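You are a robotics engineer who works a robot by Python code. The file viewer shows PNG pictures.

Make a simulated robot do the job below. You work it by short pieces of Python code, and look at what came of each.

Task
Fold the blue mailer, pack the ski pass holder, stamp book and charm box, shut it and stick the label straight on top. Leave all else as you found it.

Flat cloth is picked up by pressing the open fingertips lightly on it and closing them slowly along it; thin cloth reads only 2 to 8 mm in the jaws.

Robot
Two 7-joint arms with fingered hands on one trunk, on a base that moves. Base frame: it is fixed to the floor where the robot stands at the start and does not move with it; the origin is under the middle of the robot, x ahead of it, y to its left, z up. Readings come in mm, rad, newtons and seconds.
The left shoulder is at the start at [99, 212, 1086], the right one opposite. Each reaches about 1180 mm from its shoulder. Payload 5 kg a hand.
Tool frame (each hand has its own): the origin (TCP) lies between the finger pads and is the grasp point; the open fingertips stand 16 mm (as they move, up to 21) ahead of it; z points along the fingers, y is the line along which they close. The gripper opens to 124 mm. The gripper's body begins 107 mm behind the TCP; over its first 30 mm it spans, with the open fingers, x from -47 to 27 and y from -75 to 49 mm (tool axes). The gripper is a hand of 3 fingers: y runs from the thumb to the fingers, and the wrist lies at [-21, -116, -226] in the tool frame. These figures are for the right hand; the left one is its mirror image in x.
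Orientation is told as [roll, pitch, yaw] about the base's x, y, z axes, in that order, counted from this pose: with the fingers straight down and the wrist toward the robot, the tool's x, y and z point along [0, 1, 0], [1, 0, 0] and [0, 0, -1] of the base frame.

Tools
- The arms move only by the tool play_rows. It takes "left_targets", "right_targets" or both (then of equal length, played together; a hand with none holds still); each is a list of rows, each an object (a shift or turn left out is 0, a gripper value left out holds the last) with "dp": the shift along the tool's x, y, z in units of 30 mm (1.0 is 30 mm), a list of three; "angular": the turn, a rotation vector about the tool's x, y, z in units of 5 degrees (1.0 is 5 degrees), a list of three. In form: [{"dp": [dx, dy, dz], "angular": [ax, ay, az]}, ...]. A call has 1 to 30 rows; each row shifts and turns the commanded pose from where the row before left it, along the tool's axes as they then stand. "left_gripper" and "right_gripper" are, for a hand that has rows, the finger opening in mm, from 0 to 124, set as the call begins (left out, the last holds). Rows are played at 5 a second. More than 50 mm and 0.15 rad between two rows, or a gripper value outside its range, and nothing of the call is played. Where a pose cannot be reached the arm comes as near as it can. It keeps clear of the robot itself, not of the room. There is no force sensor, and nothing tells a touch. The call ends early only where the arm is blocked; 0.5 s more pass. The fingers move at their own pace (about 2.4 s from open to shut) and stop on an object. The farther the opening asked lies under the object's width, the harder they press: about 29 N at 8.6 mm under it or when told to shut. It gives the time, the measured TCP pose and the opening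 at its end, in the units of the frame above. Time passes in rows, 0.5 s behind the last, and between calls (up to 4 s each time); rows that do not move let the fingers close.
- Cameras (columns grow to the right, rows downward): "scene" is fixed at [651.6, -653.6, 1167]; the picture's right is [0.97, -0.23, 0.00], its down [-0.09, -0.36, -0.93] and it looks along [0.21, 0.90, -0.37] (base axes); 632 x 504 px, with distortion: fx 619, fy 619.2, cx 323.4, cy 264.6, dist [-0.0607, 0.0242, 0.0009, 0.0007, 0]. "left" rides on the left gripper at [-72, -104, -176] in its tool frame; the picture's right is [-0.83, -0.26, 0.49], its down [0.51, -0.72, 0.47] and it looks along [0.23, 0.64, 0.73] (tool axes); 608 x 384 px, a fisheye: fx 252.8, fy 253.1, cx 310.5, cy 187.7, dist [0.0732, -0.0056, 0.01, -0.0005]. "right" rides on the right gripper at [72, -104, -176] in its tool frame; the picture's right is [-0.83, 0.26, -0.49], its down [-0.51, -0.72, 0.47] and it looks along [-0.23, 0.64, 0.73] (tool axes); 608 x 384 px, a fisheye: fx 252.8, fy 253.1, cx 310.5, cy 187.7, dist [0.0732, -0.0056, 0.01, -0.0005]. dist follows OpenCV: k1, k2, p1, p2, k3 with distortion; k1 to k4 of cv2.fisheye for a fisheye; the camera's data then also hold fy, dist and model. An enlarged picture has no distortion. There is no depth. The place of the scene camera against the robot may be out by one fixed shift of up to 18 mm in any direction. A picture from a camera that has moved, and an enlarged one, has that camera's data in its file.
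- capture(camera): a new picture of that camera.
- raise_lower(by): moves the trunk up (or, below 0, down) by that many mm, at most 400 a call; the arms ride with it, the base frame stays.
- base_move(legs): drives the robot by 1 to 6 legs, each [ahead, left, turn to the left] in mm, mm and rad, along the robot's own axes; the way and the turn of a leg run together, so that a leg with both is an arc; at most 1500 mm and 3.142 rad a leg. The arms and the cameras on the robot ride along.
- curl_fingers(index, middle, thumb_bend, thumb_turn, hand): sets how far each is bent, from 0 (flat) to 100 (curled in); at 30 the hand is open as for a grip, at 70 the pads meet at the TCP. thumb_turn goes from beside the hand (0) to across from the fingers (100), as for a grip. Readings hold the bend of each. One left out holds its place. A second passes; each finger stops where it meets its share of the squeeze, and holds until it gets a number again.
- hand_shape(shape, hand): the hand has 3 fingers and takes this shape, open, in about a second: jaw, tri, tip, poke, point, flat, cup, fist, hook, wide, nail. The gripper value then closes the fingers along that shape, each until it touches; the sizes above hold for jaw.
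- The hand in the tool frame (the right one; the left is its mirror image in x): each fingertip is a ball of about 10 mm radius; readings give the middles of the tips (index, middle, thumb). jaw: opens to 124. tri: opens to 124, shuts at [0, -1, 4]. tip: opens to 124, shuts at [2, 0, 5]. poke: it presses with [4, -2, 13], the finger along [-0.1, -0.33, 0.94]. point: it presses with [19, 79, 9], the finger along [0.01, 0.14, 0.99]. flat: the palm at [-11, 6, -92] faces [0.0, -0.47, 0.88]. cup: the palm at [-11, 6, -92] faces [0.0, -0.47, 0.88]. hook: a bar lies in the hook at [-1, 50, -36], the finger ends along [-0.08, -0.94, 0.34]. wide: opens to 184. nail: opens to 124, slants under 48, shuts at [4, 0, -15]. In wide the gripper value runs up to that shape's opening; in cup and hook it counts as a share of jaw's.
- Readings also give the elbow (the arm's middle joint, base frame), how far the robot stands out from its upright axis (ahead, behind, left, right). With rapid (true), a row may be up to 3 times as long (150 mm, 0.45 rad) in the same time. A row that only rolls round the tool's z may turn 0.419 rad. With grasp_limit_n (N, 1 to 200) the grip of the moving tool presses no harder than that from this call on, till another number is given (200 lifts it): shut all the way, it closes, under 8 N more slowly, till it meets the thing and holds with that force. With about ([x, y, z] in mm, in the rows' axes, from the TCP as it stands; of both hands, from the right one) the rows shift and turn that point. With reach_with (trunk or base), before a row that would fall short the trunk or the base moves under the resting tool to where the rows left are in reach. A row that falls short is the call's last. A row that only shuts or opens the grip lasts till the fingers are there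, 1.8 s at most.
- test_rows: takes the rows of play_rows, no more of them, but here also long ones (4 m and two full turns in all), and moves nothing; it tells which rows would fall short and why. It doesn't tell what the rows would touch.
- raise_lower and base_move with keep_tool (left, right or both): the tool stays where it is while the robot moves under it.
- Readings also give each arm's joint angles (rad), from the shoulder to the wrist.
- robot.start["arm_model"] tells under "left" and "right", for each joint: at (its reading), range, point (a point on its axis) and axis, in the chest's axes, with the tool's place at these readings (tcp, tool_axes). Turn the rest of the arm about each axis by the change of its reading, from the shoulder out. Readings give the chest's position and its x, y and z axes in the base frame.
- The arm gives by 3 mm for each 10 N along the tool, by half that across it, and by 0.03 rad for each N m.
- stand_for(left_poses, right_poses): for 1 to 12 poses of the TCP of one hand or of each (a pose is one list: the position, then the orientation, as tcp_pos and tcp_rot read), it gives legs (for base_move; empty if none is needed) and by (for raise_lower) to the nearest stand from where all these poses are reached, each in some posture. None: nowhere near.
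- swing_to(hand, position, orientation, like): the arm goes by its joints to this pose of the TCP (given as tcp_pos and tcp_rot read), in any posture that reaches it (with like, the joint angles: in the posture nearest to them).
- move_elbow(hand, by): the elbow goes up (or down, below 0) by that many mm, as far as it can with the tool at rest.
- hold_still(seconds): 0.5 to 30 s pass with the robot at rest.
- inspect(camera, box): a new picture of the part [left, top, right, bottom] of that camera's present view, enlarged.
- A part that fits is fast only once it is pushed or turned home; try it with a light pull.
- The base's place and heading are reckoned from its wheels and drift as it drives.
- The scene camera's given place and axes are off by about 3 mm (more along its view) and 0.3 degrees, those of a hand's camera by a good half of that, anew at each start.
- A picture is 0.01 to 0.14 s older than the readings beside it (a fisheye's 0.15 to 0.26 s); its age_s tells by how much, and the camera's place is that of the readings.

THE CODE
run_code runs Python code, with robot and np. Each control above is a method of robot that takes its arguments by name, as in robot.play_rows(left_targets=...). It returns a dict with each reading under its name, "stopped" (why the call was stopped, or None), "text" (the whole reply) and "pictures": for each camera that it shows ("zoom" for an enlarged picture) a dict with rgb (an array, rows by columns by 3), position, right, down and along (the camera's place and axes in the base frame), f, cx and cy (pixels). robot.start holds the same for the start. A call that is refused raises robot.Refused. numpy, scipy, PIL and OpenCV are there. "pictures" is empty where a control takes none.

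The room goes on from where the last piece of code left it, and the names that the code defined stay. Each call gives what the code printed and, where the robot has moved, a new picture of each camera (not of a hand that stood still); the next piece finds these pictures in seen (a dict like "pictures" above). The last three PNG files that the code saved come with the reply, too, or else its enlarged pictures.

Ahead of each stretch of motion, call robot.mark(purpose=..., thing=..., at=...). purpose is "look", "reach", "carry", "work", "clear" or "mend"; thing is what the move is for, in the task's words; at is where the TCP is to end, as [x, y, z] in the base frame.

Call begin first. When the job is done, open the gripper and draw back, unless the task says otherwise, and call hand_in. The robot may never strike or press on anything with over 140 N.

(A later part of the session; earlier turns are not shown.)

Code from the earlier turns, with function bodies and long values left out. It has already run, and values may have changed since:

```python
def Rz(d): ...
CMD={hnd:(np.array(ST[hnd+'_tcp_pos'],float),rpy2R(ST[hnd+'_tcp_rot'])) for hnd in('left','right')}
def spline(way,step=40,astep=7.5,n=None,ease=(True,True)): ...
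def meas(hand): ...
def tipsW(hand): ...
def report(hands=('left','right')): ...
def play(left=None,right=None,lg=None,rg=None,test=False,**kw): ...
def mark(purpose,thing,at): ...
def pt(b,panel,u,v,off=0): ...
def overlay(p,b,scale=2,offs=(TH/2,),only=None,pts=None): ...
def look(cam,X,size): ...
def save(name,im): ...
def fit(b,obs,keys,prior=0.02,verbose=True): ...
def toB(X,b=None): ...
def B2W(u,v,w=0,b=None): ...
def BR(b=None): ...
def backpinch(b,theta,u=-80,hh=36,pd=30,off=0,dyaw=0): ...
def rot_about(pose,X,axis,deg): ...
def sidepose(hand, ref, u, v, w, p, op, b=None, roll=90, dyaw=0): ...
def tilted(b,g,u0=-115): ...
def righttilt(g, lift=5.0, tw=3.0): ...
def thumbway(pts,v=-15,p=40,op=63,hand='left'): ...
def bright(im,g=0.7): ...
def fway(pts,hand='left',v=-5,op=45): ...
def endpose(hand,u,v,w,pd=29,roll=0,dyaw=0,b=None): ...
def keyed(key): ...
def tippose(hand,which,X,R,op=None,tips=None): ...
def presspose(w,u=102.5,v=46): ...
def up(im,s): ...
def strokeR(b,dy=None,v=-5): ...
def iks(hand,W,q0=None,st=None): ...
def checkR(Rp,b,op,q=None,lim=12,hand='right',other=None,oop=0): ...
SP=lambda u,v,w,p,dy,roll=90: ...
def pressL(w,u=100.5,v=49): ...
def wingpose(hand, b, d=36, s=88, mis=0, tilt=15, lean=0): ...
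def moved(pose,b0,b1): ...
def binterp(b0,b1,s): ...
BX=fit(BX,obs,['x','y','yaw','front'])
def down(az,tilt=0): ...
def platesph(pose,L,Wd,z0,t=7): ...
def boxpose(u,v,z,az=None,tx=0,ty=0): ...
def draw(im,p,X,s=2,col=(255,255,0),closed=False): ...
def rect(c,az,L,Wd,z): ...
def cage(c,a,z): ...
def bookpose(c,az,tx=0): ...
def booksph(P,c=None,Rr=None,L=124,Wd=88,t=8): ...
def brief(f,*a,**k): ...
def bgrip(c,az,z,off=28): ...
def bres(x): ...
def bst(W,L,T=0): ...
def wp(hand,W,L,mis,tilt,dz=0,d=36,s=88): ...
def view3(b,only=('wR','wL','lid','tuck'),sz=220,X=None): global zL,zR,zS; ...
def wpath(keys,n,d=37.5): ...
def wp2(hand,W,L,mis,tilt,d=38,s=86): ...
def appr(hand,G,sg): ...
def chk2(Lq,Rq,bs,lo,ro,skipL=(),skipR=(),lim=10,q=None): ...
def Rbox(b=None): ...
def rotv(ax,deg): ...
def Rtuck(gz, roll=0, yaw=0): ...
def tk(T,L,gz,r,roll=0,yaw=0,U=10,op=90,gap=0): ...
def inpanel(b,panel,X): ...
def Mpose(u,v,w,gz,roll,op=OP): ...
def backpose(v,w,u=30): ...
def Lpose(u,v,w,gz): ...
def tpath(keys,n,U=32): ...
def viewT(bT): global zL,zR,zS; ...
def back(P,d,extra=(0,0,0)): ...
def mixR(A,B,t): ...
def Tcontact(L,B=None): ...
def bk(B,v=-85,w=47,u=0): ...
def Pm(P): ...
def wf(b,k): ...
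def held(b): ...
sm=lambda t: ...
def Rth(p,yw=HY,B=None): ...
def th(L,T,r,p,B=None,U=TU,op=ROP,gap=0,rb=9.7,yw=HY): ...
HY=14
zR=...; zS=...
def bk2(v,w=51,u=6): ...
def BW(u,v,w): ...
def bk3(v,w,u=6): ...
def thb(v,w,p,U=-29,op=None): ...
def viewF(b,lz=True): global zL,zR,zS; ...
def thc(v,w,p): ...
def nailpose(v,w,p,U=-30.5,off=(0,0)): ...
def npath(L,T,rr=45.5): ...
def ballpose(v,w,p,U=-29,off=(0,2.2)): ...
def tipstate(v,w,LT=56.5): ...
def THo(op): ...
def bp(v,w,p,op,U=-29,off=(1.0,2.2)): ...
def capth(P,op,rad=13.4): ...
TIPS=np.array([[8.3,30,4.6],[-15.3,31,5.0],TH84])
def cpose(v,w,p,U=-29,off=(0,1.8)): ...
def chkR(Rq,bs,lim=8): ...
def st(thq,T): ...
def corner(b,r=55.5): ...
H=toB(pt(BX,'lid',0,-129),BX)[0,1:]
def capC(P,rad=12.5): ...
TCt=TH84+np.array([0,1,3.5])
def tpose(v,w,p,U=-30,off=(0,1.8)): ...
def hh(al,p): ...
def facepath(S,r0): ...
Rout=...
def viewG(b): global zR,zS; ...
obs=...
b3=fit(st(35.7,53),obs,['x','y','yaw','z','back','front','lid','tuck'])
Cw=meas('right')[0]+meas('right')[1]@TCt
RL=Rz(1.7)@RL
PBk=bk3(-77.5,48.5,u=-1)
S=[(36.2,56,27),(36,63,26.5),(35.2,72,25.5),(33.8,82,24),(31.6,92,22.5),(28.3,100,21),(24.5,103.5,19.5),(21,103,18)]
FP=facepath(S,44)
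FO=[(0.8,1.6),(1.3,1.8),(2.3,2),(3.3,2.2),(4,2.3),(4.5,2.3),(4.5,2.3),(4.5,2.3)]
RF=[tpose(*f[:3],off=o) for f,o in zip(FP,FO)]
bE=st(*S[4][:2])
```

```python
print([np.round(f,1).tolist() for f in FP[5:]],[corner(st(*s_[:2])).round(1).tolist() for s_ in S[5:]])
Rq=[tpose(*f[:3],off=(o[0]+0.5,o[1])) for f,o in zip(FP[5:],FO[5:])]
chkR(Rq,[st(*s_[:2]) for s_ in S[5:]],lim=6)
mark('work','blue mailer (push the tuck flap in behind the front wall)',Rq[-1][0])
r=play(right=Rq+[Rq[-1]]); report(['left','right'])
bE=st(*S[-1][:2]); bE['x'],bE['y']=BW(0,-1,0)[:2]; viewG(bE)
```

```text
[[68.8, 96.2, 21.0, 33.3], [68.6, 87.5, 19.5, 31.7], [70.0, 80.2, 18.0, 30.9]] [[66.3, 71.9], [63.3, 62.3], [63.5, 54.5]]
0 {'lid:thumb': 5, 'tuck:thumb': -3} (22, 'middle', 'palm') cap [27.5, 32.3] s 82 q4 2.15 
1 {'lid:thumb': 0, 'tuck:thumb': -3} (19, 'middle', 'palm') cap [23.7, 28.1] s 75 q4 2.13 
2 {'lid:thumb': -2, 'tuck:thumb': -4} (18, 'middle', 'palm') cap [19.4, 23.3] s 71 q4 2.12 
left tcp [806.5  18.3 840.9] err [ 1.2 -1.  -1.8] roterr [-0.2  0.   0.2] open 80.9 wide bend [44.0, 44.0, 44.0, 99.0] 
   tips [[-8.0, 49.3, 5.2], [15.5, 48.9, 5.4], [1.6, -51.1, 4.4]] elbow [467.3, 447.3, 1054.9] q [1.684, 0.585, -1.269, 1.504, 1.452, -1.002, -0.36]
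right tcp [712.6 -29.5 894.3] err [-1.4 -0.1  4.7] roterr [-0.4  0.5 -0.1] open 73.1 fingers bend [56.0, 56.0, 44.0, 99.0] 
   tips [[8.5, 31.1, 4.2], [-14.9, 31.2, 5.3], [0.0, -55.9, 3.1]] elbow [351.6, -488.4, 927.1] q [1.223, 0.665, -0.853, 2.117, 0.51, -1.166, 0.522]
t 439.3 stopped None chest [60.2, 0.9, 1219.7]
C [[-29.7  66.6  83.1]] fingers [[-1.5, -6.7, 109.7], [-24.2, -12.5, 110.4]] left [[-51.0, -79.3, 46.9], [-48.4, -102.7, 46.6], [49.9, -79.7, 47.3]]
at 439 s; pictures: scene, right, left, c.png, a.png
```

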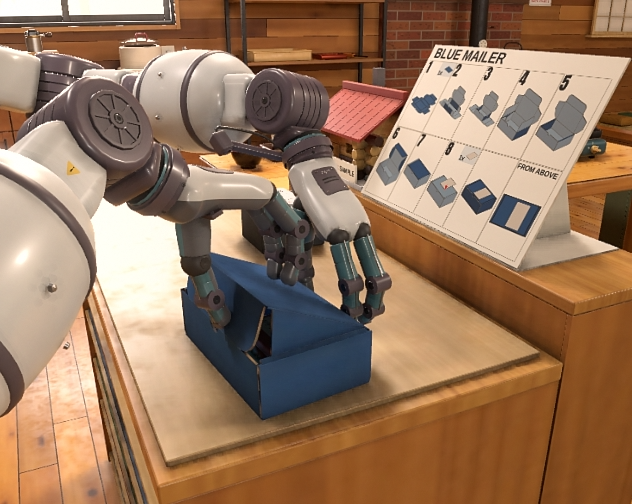

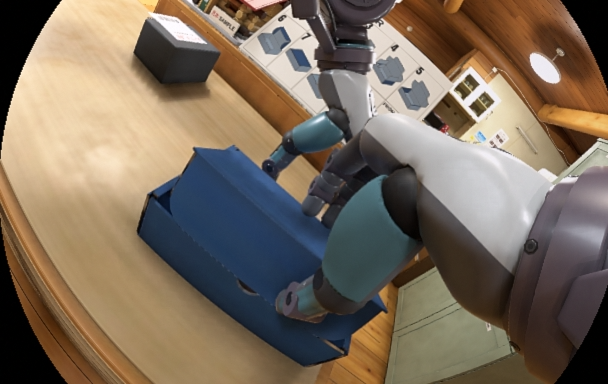

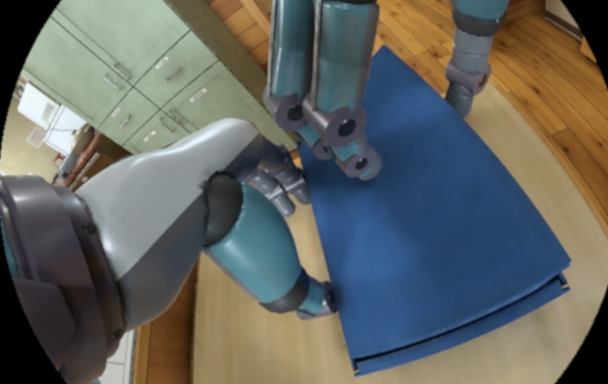

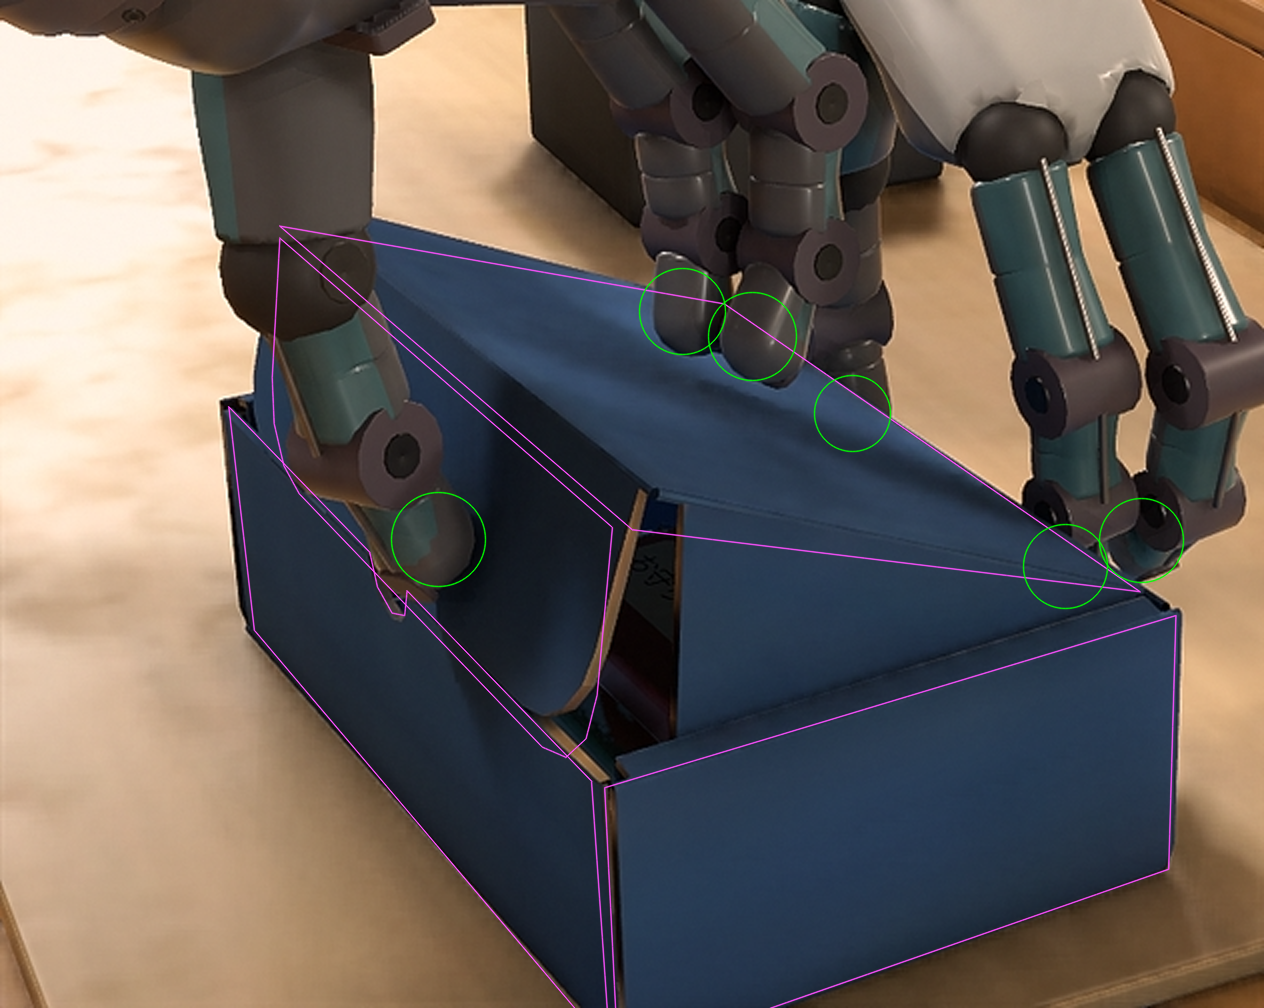

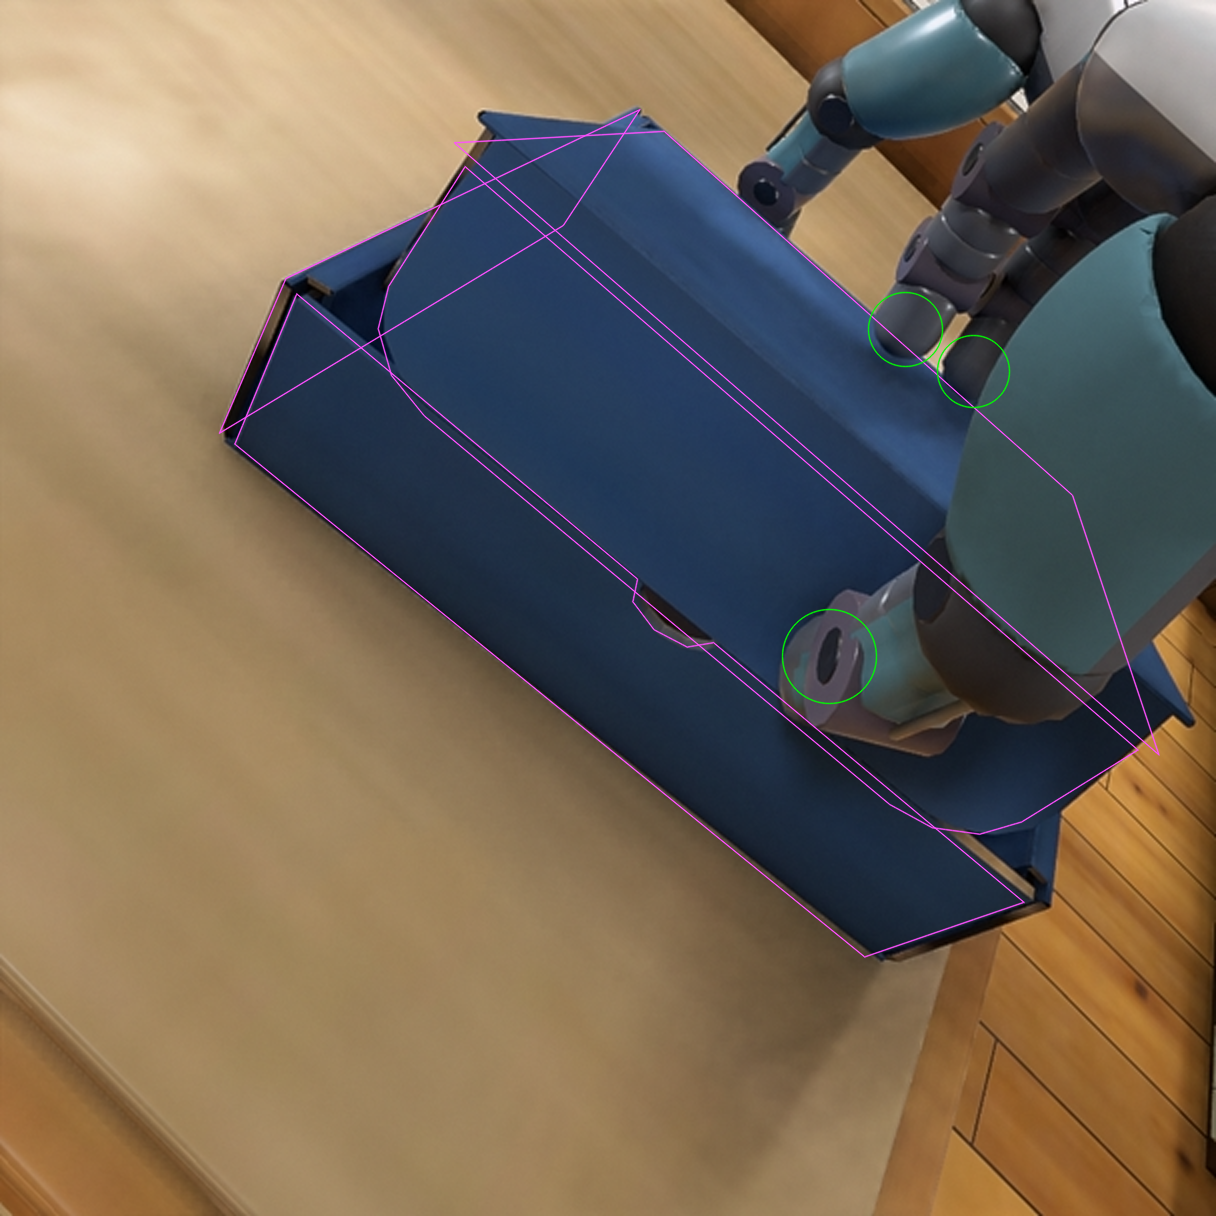

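```python
obs=[(zS,'lid',-97.5,-258,0,(654,495)),(zS,'oR',-171.5,-67.7,-1,(1180,611)),(zS,'oR',-108,-67.7,-1,(1169,870)),(zS,'oR',-171.5,67.7,-1,(617,785)),(zS,'front',-105,129,0,(606,781)),(zS,'tuck',-81.5,-311.5,-1,(551,714)),(zS,'front',105,66,-1,(248,629)),(zS,'oL',171.5,67.7,-1,(220,400)),
(zR,'oL',171.5,67.7,-1,(285,279)),(zR,'front',105,129,0,(300,294)),(zR,'lid',97.5,-258,-1,(480,114)),(zR,'lid',-97.5,-258,-1,(1192,723)),(zR,'front',105,66,-1,(233,445)),(zR,'front',-105,129,0,(1035,898)),(zR,'front',-105,66,-1,(878,957))]
b3=fit(st(24.5,97),obs,['x','y','yaw','z','back','front','lid','tuck'])
for nm,X in (('hinge',pt(b3,'lid',0,-129)),('crease',pt(b3,'lid',-30,-258)),('tip',pt(b3,'tuck',-30,-313.5,-1.4)),('walltop',pt(b3,'front',-30,129))): print(nm,toB(X,BX).round(1).tolist())
z1=look('scene',pt(b3,'front',-75,129),60); save('c.png',overlay(z1,None))
z2=look('right',pt(b3,'front',0,129),70); save('a.png',overlay(z2,None))
z3=look('right',pt(b3,'front',-80,129),70); save('b.png',overlay(z3,None))
```

```text
{'x': 728.4, 'y': -7.0, 'yaw': 108.9, 'z': 791.5, 'back': 89.1, 'front': 88.7, 'lid': 66.5, 'tuck': 97.4} res [0.1 0.4 1.6 0.9 0.9 0.  0.5 0.5 1.  0.6 0.6 0.4 1.2 0.6 1.6]
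hinge [[0.1, -67.7, 64.1]]
crease [[-31.4, 49.4, 117.4]]
tip [[-31.6, 67.0, 64.8]]
walltop [[-31.6, 66.4, 64.0]]
at 439 s; pictures: c.png, a.png, b.png
```

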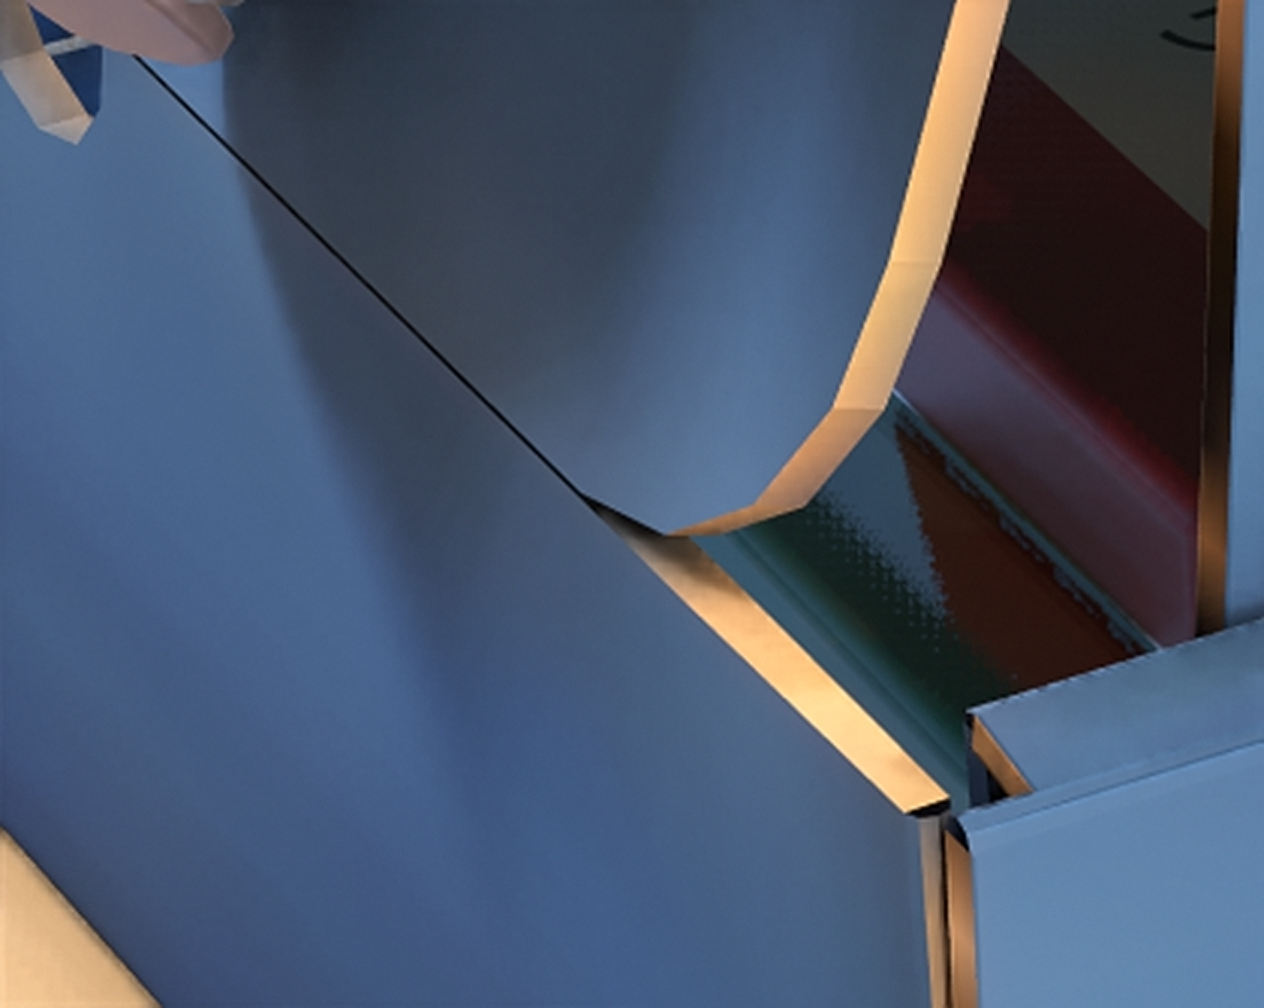

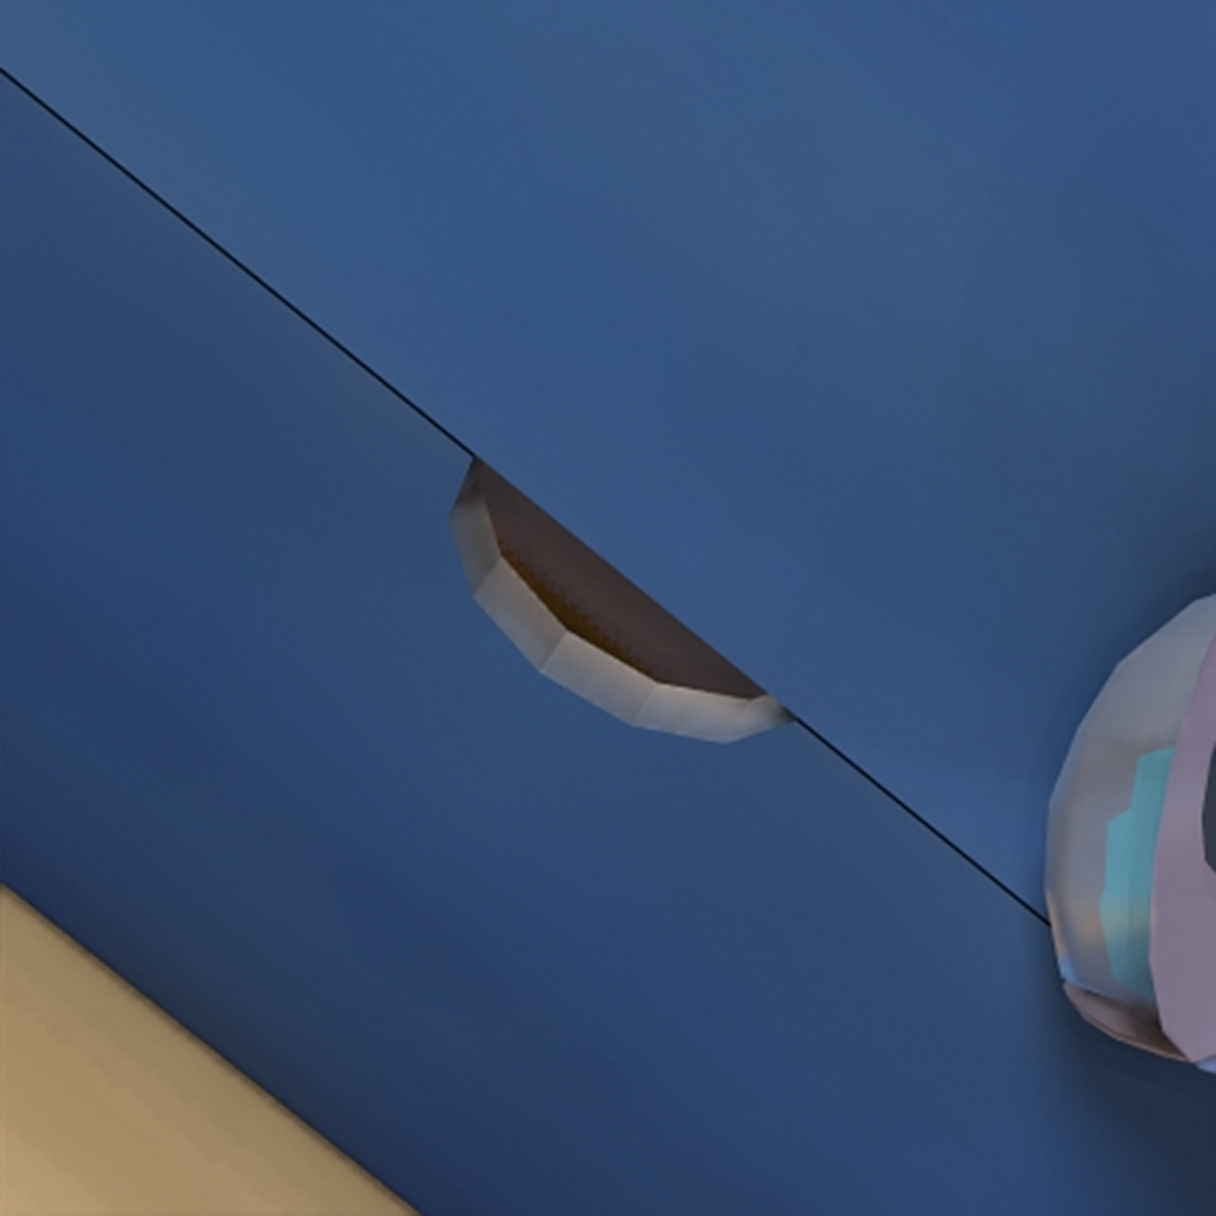

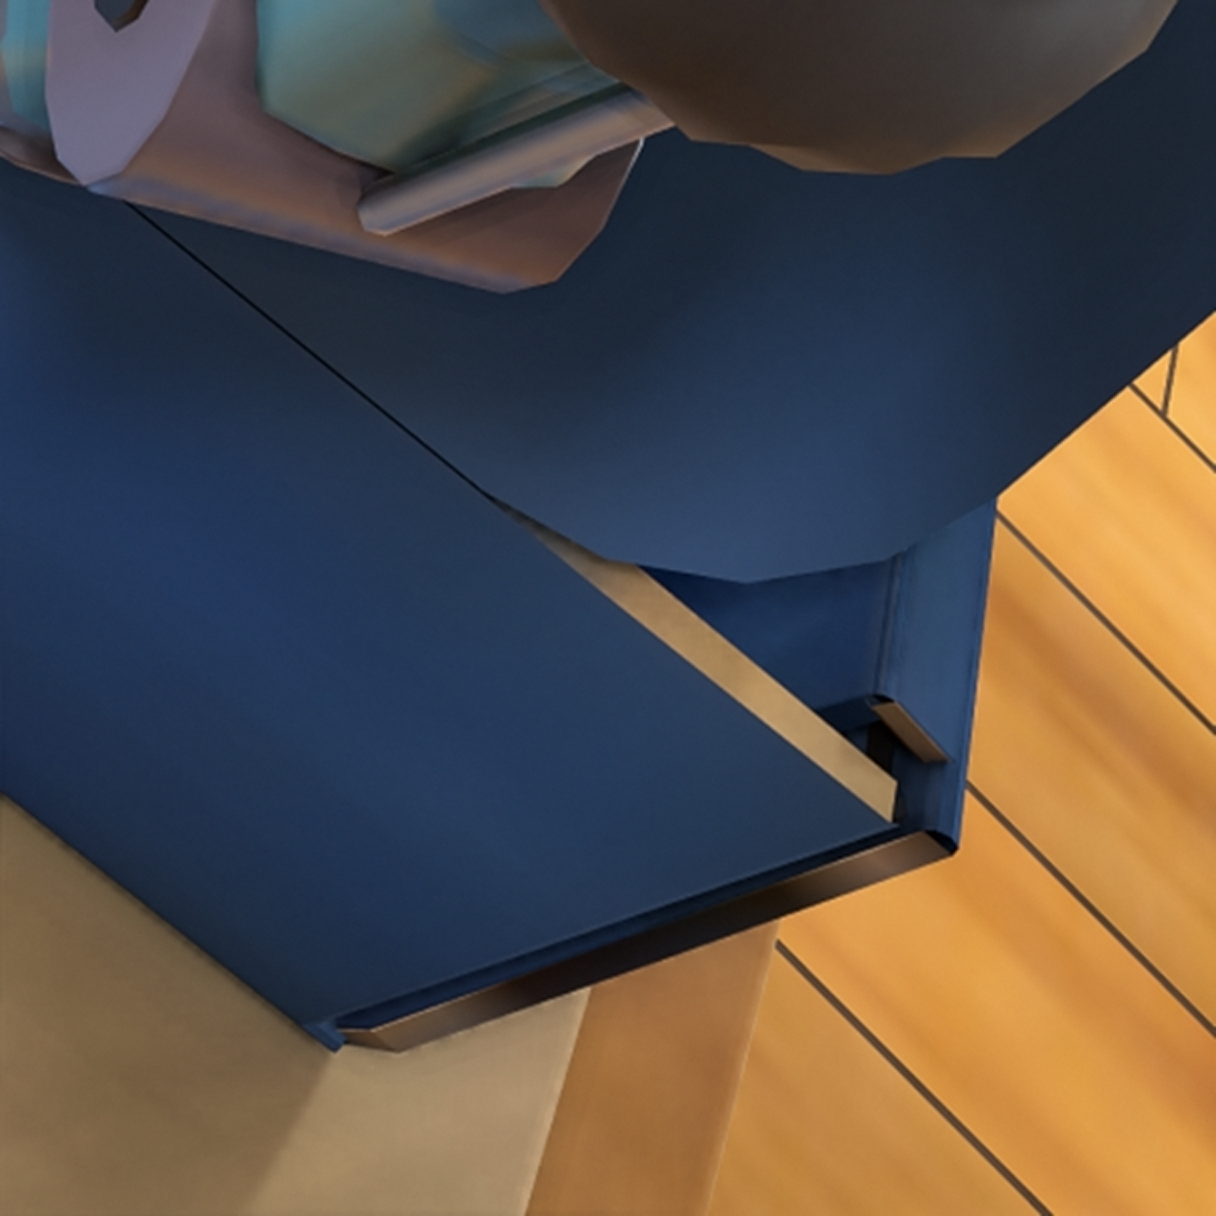

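```python
Rq=[tpose(v,w,p,off=(0,0)) for v,w,p in ((64,82,19.5),(61,83.5,21),(58.8,82.5,21.5),(58.6,79,21.5),(59.5,76.3,21),(59.5,76.3,21))]
chkR(Rq[2:5],[st(24,104)],lim=-20)
mark('work','blue mailer (push the tuck flap in behind the front wall)',Rq[-1][0])
r=play(right=Rq); report(['left','right'])
bE=st(22,106); bE['x'],bE['y']=BW(0,-2,0)[:2]; viewG(bE)
z1=look('scene',pt(b3,'front',-70,129),80); save('b.png',overlay(z1,None))
```

```text
0 {} (17, 'middle', 'palm') cap [25.7, 30.2] s 71 q4 2.13 
1 {} (17, 'middle', 'palm') cap [22.6, 27.1] s 69 q4 2.13 
2 {} (17, 'middle', 'palm') cap [19.3, 23.7] s 69 q4 2.12 
left tcp [806.8  18.2 840.8] err [ 1.5 -1.1 -1.9] roterr [-0.2  0.   0.2] open 80.6 wide bend [44.0, 44.0, 44.0, 99.0] 
   tips [[-8.4, 50.8, 4.9], [15.5, 48.9, 5.4], [0.2, -51.1, 4.3]] elbow [467.3, 447.3, 1054.9] q [1.684, 0.585, -1.269, 1.504, 1.454, -1.002, -0.36]
right tcp [716.7 -27.2 891.5] err [-1.3  0.9  1.2] roterr [-0.3  0.1  0.2] open 73.7 fingers bend [56.0, 56.0, 44.0, 99.0] 
   tips [[8.5, 31.1, 4.2], [-14.9, 31.2, 5.3], [-0.6, -57.0, 3.3]] elbow [343.1, -486.1, 920.5] q [1.192, 0.668, -0.846, 2.126, 0.454, -1.108, 0.524]
t 440.9 stopped None chest [60.4, 0.8, 1219.6]
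C [[-29.   60.5  77.6]] fingers [[-0.5, -11.0, 108.5], [-23.1, -16.8, 109.6]] left [[-52.7, -79.3, 47.1], [-48.6, -102.9, 46.5], [49.6, -78.5, 47.3]]
at 441 s; pictures: scene, right, c.png, a.png, b.png
```

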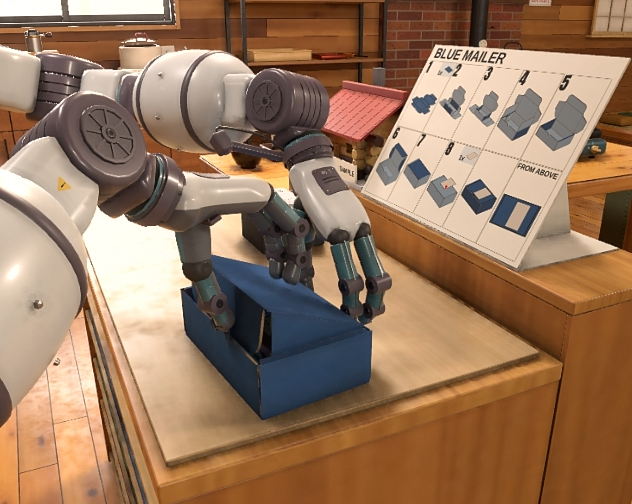

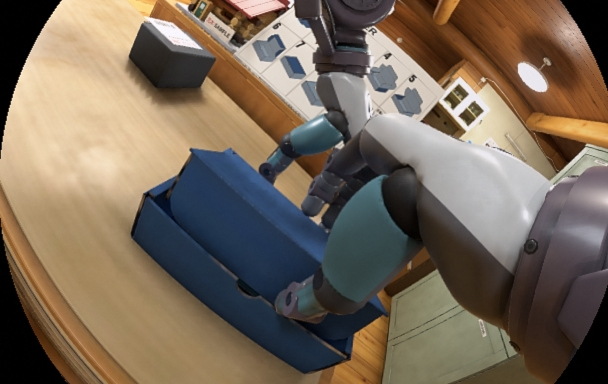

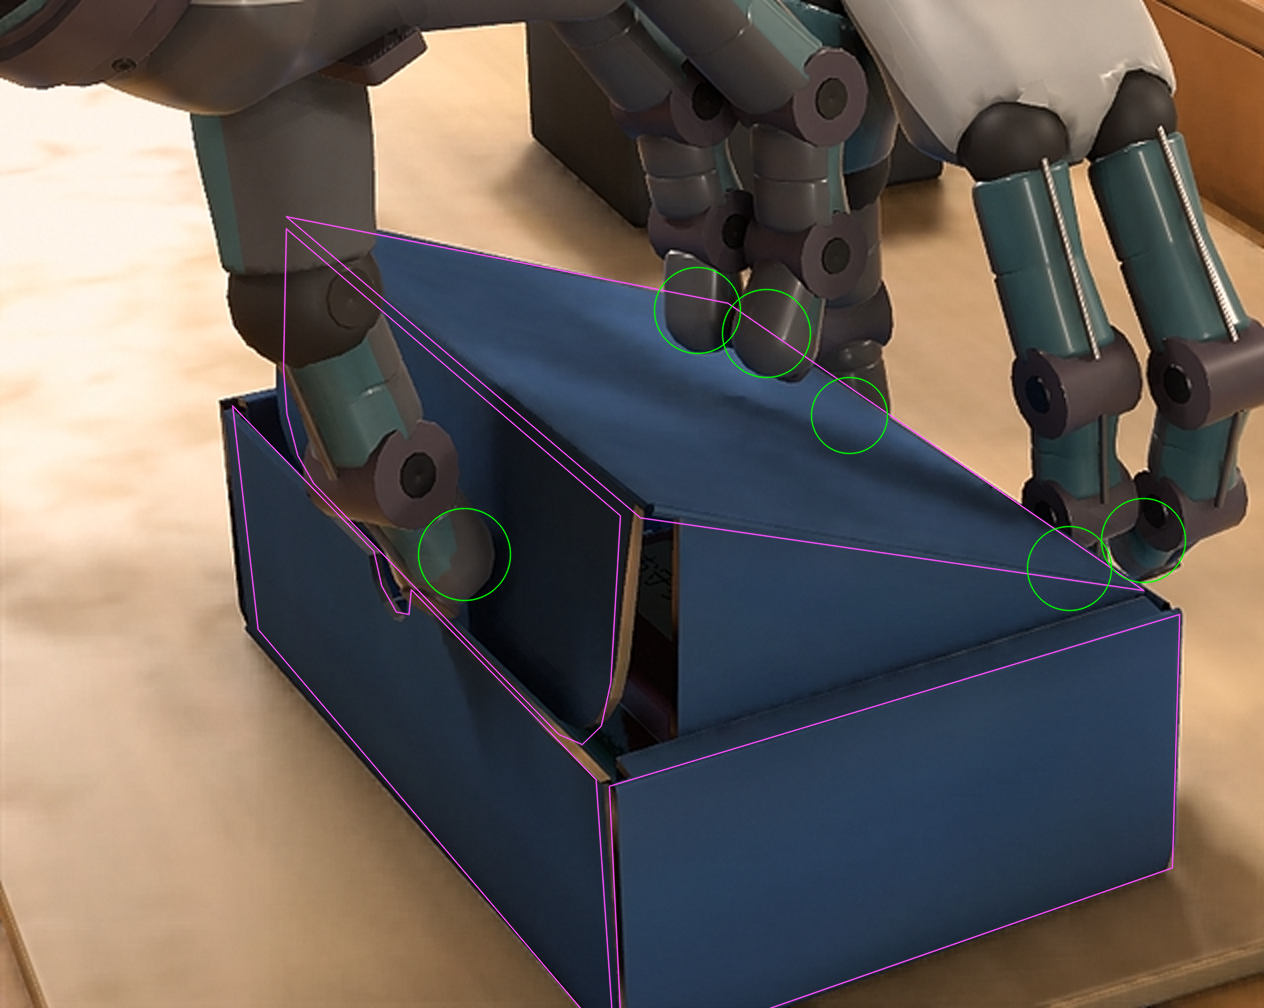

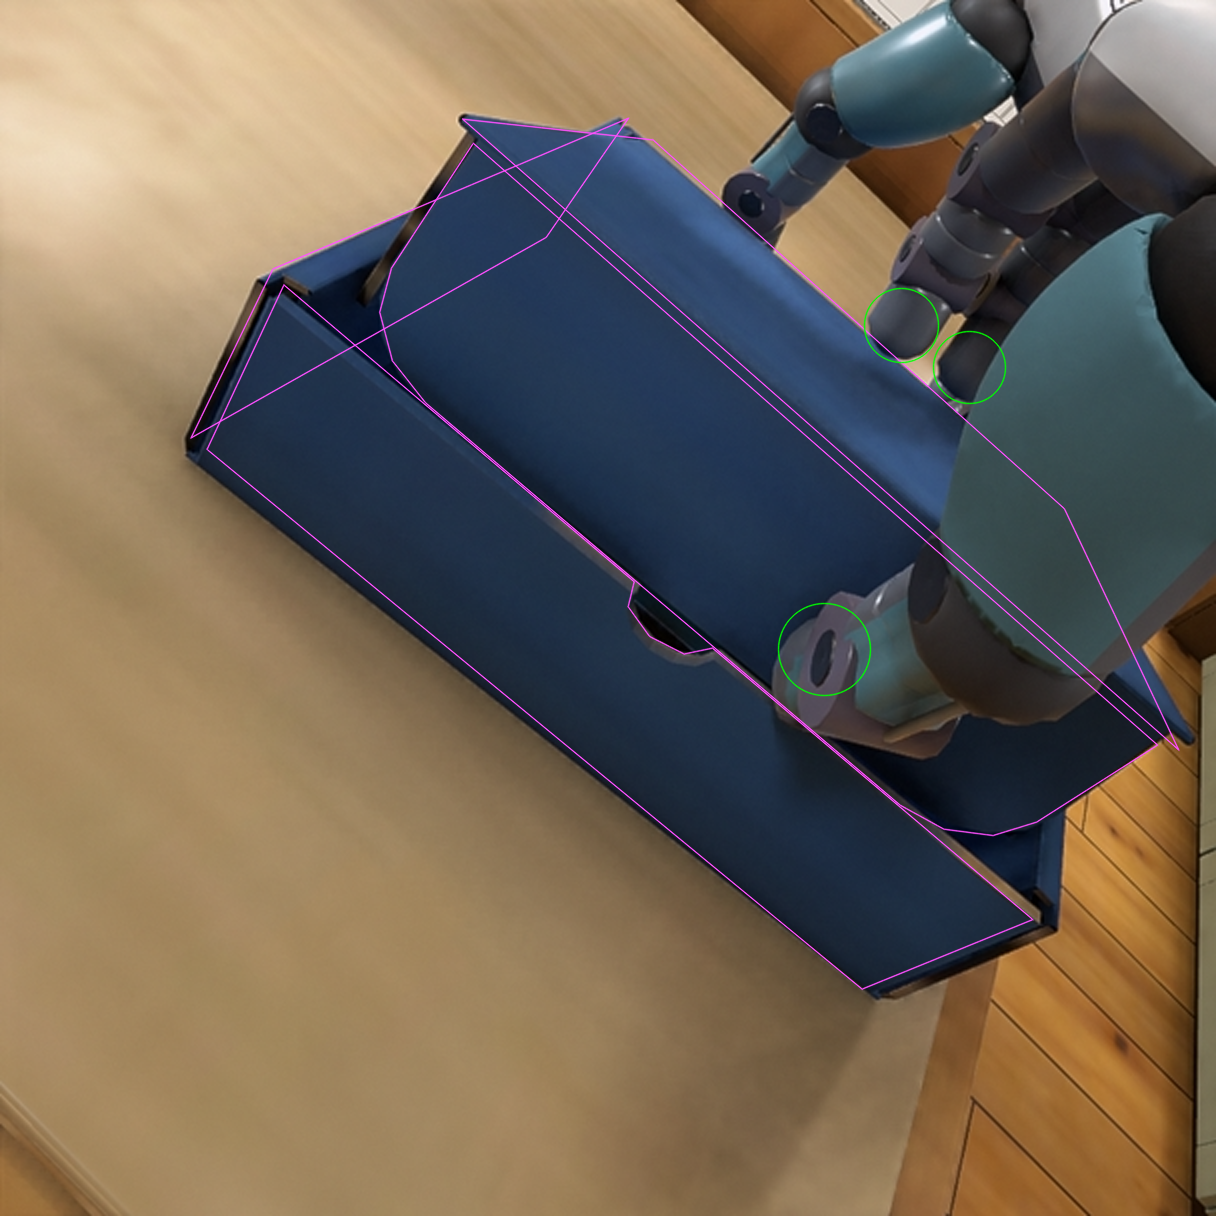

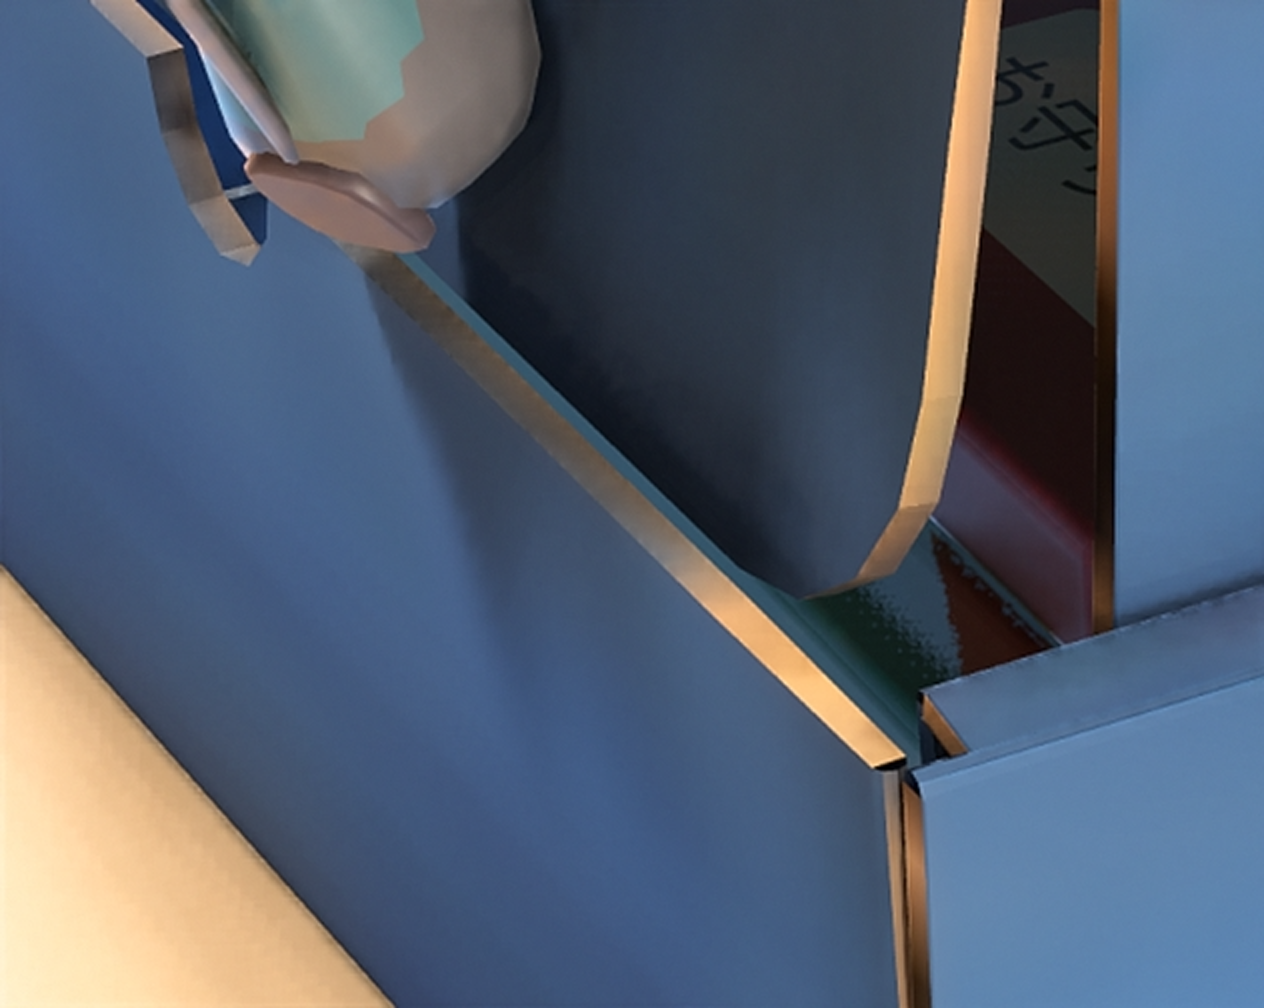

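```python
import inspect as _i
print(BX, HY, H, TCt)
b=st(22.5,105)
viewG(b)
print(corner(b))
zS=look('scene',B2W(-20,15,72),200); save('b.png',zS['rgb'] if isinstance(zS,dict) else zS)
```

```text
{'x': 727.5174902655651, 'y': -6.434269787801417, 'z': 790.4, 'yaw': 108.16963571032957, 'back': 89.96688827039415, 'lid': 0.18980030147348104, 'tuck': 0, 'front': 89.03442201228903, 'feL': 92.74914146758677, 'feR': 90, 'beL': 92.85498961589965, 'beR': 90, 'oL': 90.44500853983524, 'sL': 82, 'iL': 97, 'rx': 0, 'ry': 0, 'oR': 90, 'sR': 84, 'iR': 95} 14 [-67.  63.] [  0.  -51.3   7.7]
C [[-29.   60.5  77.6]] fingers [[-0.5, -11.0, 108.5], [-23.1, -16.8, 109.6]] left [[-52.7, -79.3, 47.1], [-48.6, -102.9, 46.5], [49.6, -78.5, 47.3]]
[61.8 57.5]
at 441 s; pictures: c.png, a.png, b.png
```

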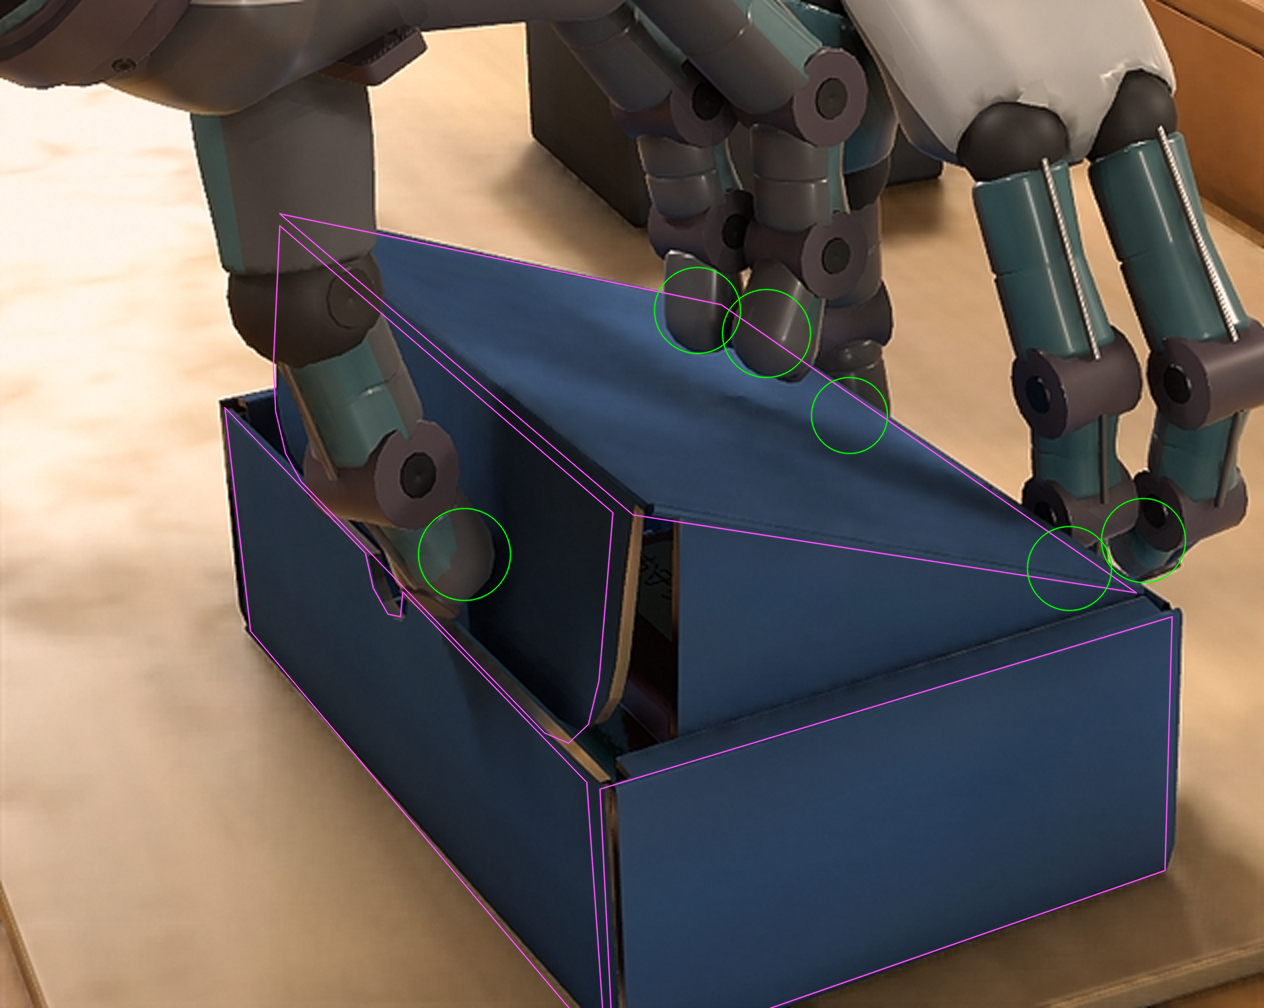

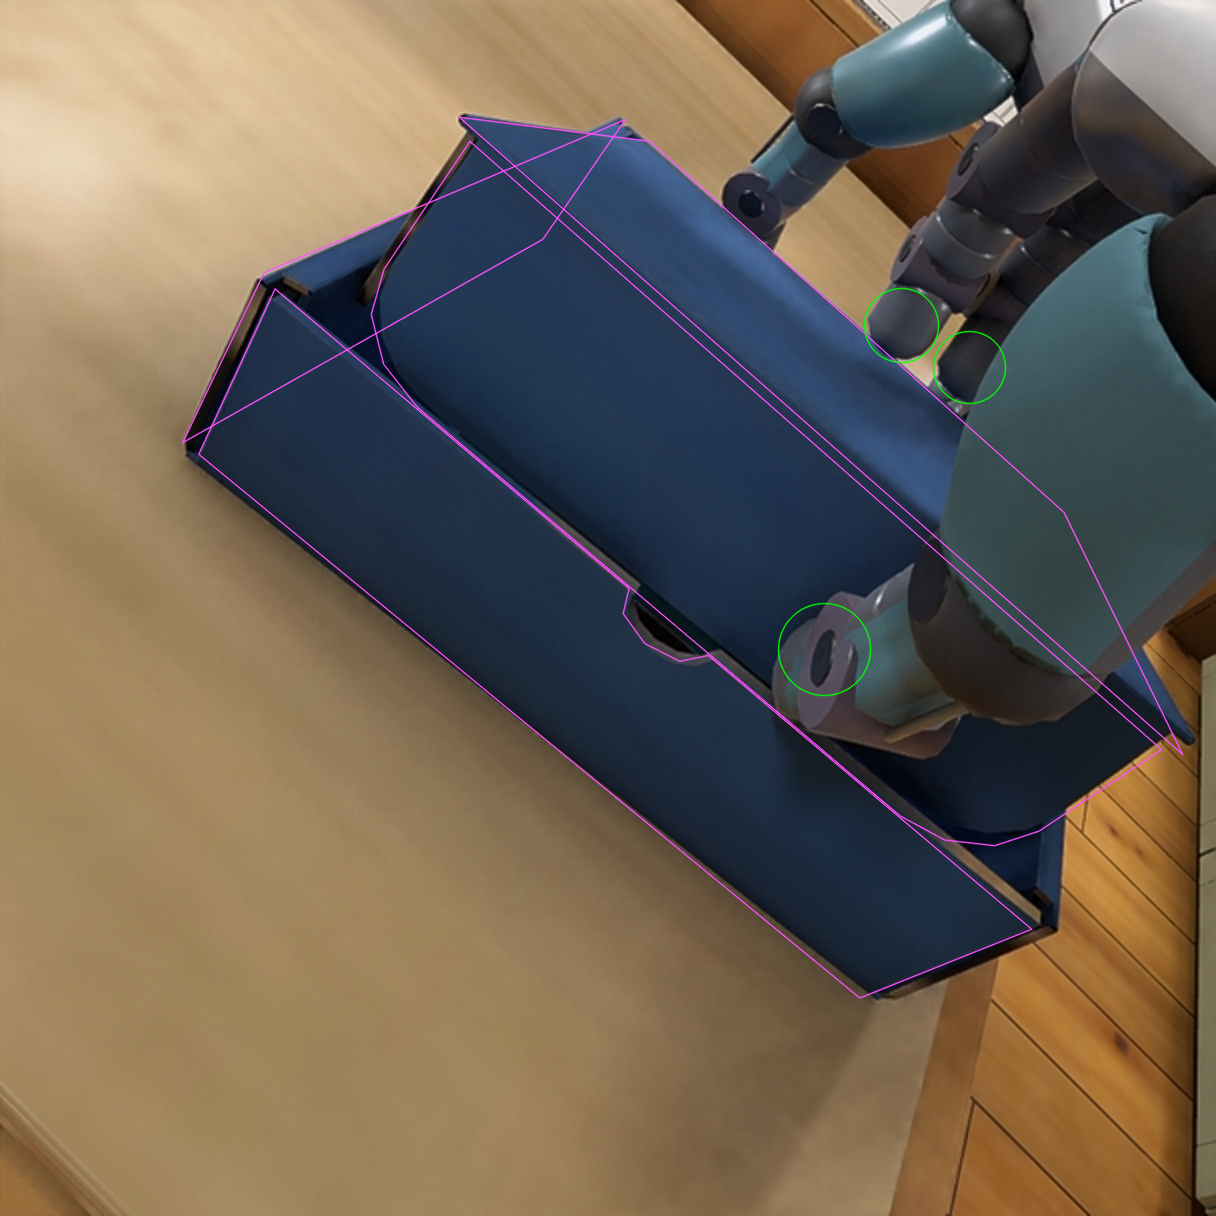

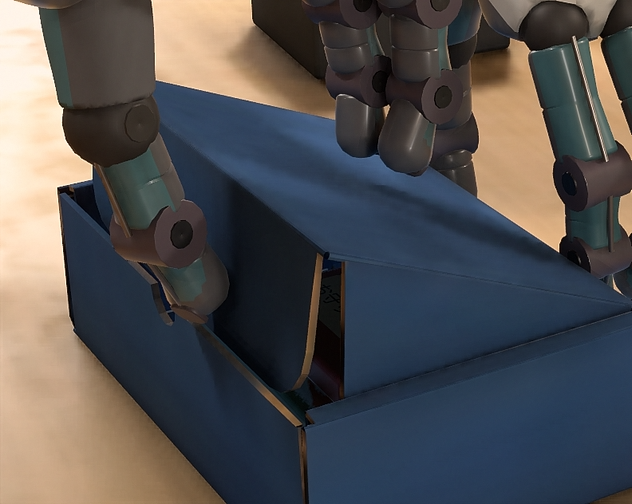

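```python
Z0=dict(off=(0,0))
way=[(59.5,76.3,21),(62,77,16),(68,77.5,12),(76,78,8),(85,78,4),(89,76,0),(90,74,-2)]
Pq=[tpose(*w,**Z0) for w in way]
for w,P in zip(way,Pq):
    f=[toB(P[0]+P[1]@t+[0,0,1.8],BX)[0].round(1) for t in TIPS[:2]]
    print(w,round(capC(P),1),f)
bs=[st(min(22.5,max(0,capC(P))),90+min(22.5,max(0,capC(P)))*0.6) for P in Pq]
chkR(Pq,bs)
```

```text
(59.5, 76.3, 21) 29.2 [array([ -2.3, -11.2, 108.5]), array([-24.9, -17.5, 110.6])]
(62, 77, 16) 25.1 [array([ -2.3, -11. , 103. ]), array([-24.9, -17.6, 104.4])]
(68, 77.5, 12) 20.0 [array([-2.3, -6.6, 98.3]), array([-24.9, -13.2,  99.3])]
(76, 78, 8) 14.7 [array([-2.3,  0.3, 93.6]), array([-24.9,  -6.4,  94.1])]
(85, 78, 4) 9.5 [array([-2.3,  8.5, 88.3]), array([-24.9,   1.8,  88.3])]
(89, 76, 0) 3.9 [array([-2.3, 12.1, 80.9]), array([-24.9,   5.4,  80.5])]
(90, 74, -2) 0.1 [array([-2.3, 13.1, 76.2]), array([-24.9,   6.4,  75.6])]
0 {'front:thumb': 6, 'lid:thumb': -4, 'tuck:thumb': -9} (17, 'middle', 'palm') cap [21.1, 25.4] s 68 q4 2.12 
1 {'front:thumb': 7, 'lid:index': 4, 'lid:middle': 7, 'lid:thumb': -4, 'tuck:thumb': -7} (13, 'middle', 'palm') cap [15.9, 19.7] s 66 q4 2.09 
2 {'front:thumb': 7, 'lid:index': 1, 'lid:middle': 4, 'lid:thumb': -3, 'tuck:thumb': -3} (15, 'middle', 'palm') cap [12.8, 16.0] s 68 q4 2.08 
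3 {'lid:index': 1, 'lid:middle': 3, 'lid:thumb': 2, 'tuck:thumb': 2} (20, 'middle', 'palm') cap [12.7, 14.9] s 72 q4 2.06 
4 {'lid:index': 1, 'lid:middle': 2} (28, 'middle', 'palm') cap [12.7, 13.8] s 78 q4 2.05 
5 {'lid:index': 1, 'lid:middle': 1} (30, 'middle', 'palm') cap [12.6, 12.6] s 79 q4 2.02 
6 {'lid:index': 1, 'lid:middle': 0} (30, 'middle', 'palm') cap [13.1, 12.5] s 79 q4 2.00
at 441 s; pictures: none, as the robot has not moved
```

```python
way=[(60.5,76.7,18.5),(62,77,16),(65,77.3,14),(68,77.5,12),(72,77.8,10),(76,78,8),(80.5,78,6),(80.5,78,6)]
Pq=[tpose(*w,**Z0) for w in way]
mark('work','mailer lid',Pq[-1][0])
r=play(right=Pq)
print(capC(meas('right')))
viewG(st(12.5,96))
```

```text
11.921661390799233
C [[-30.1  79.6  77.7]] fingers [[-2.7, -1.5, 90.5], [-25.1, -3.1, 90.3]] left [[-50.1, -77.8, 47.0], [-47.6, -101.2, 46.2], [50.7, -77.0, 47.1]]
at 443 s; pictures: scene, right, c.png, a.png
```

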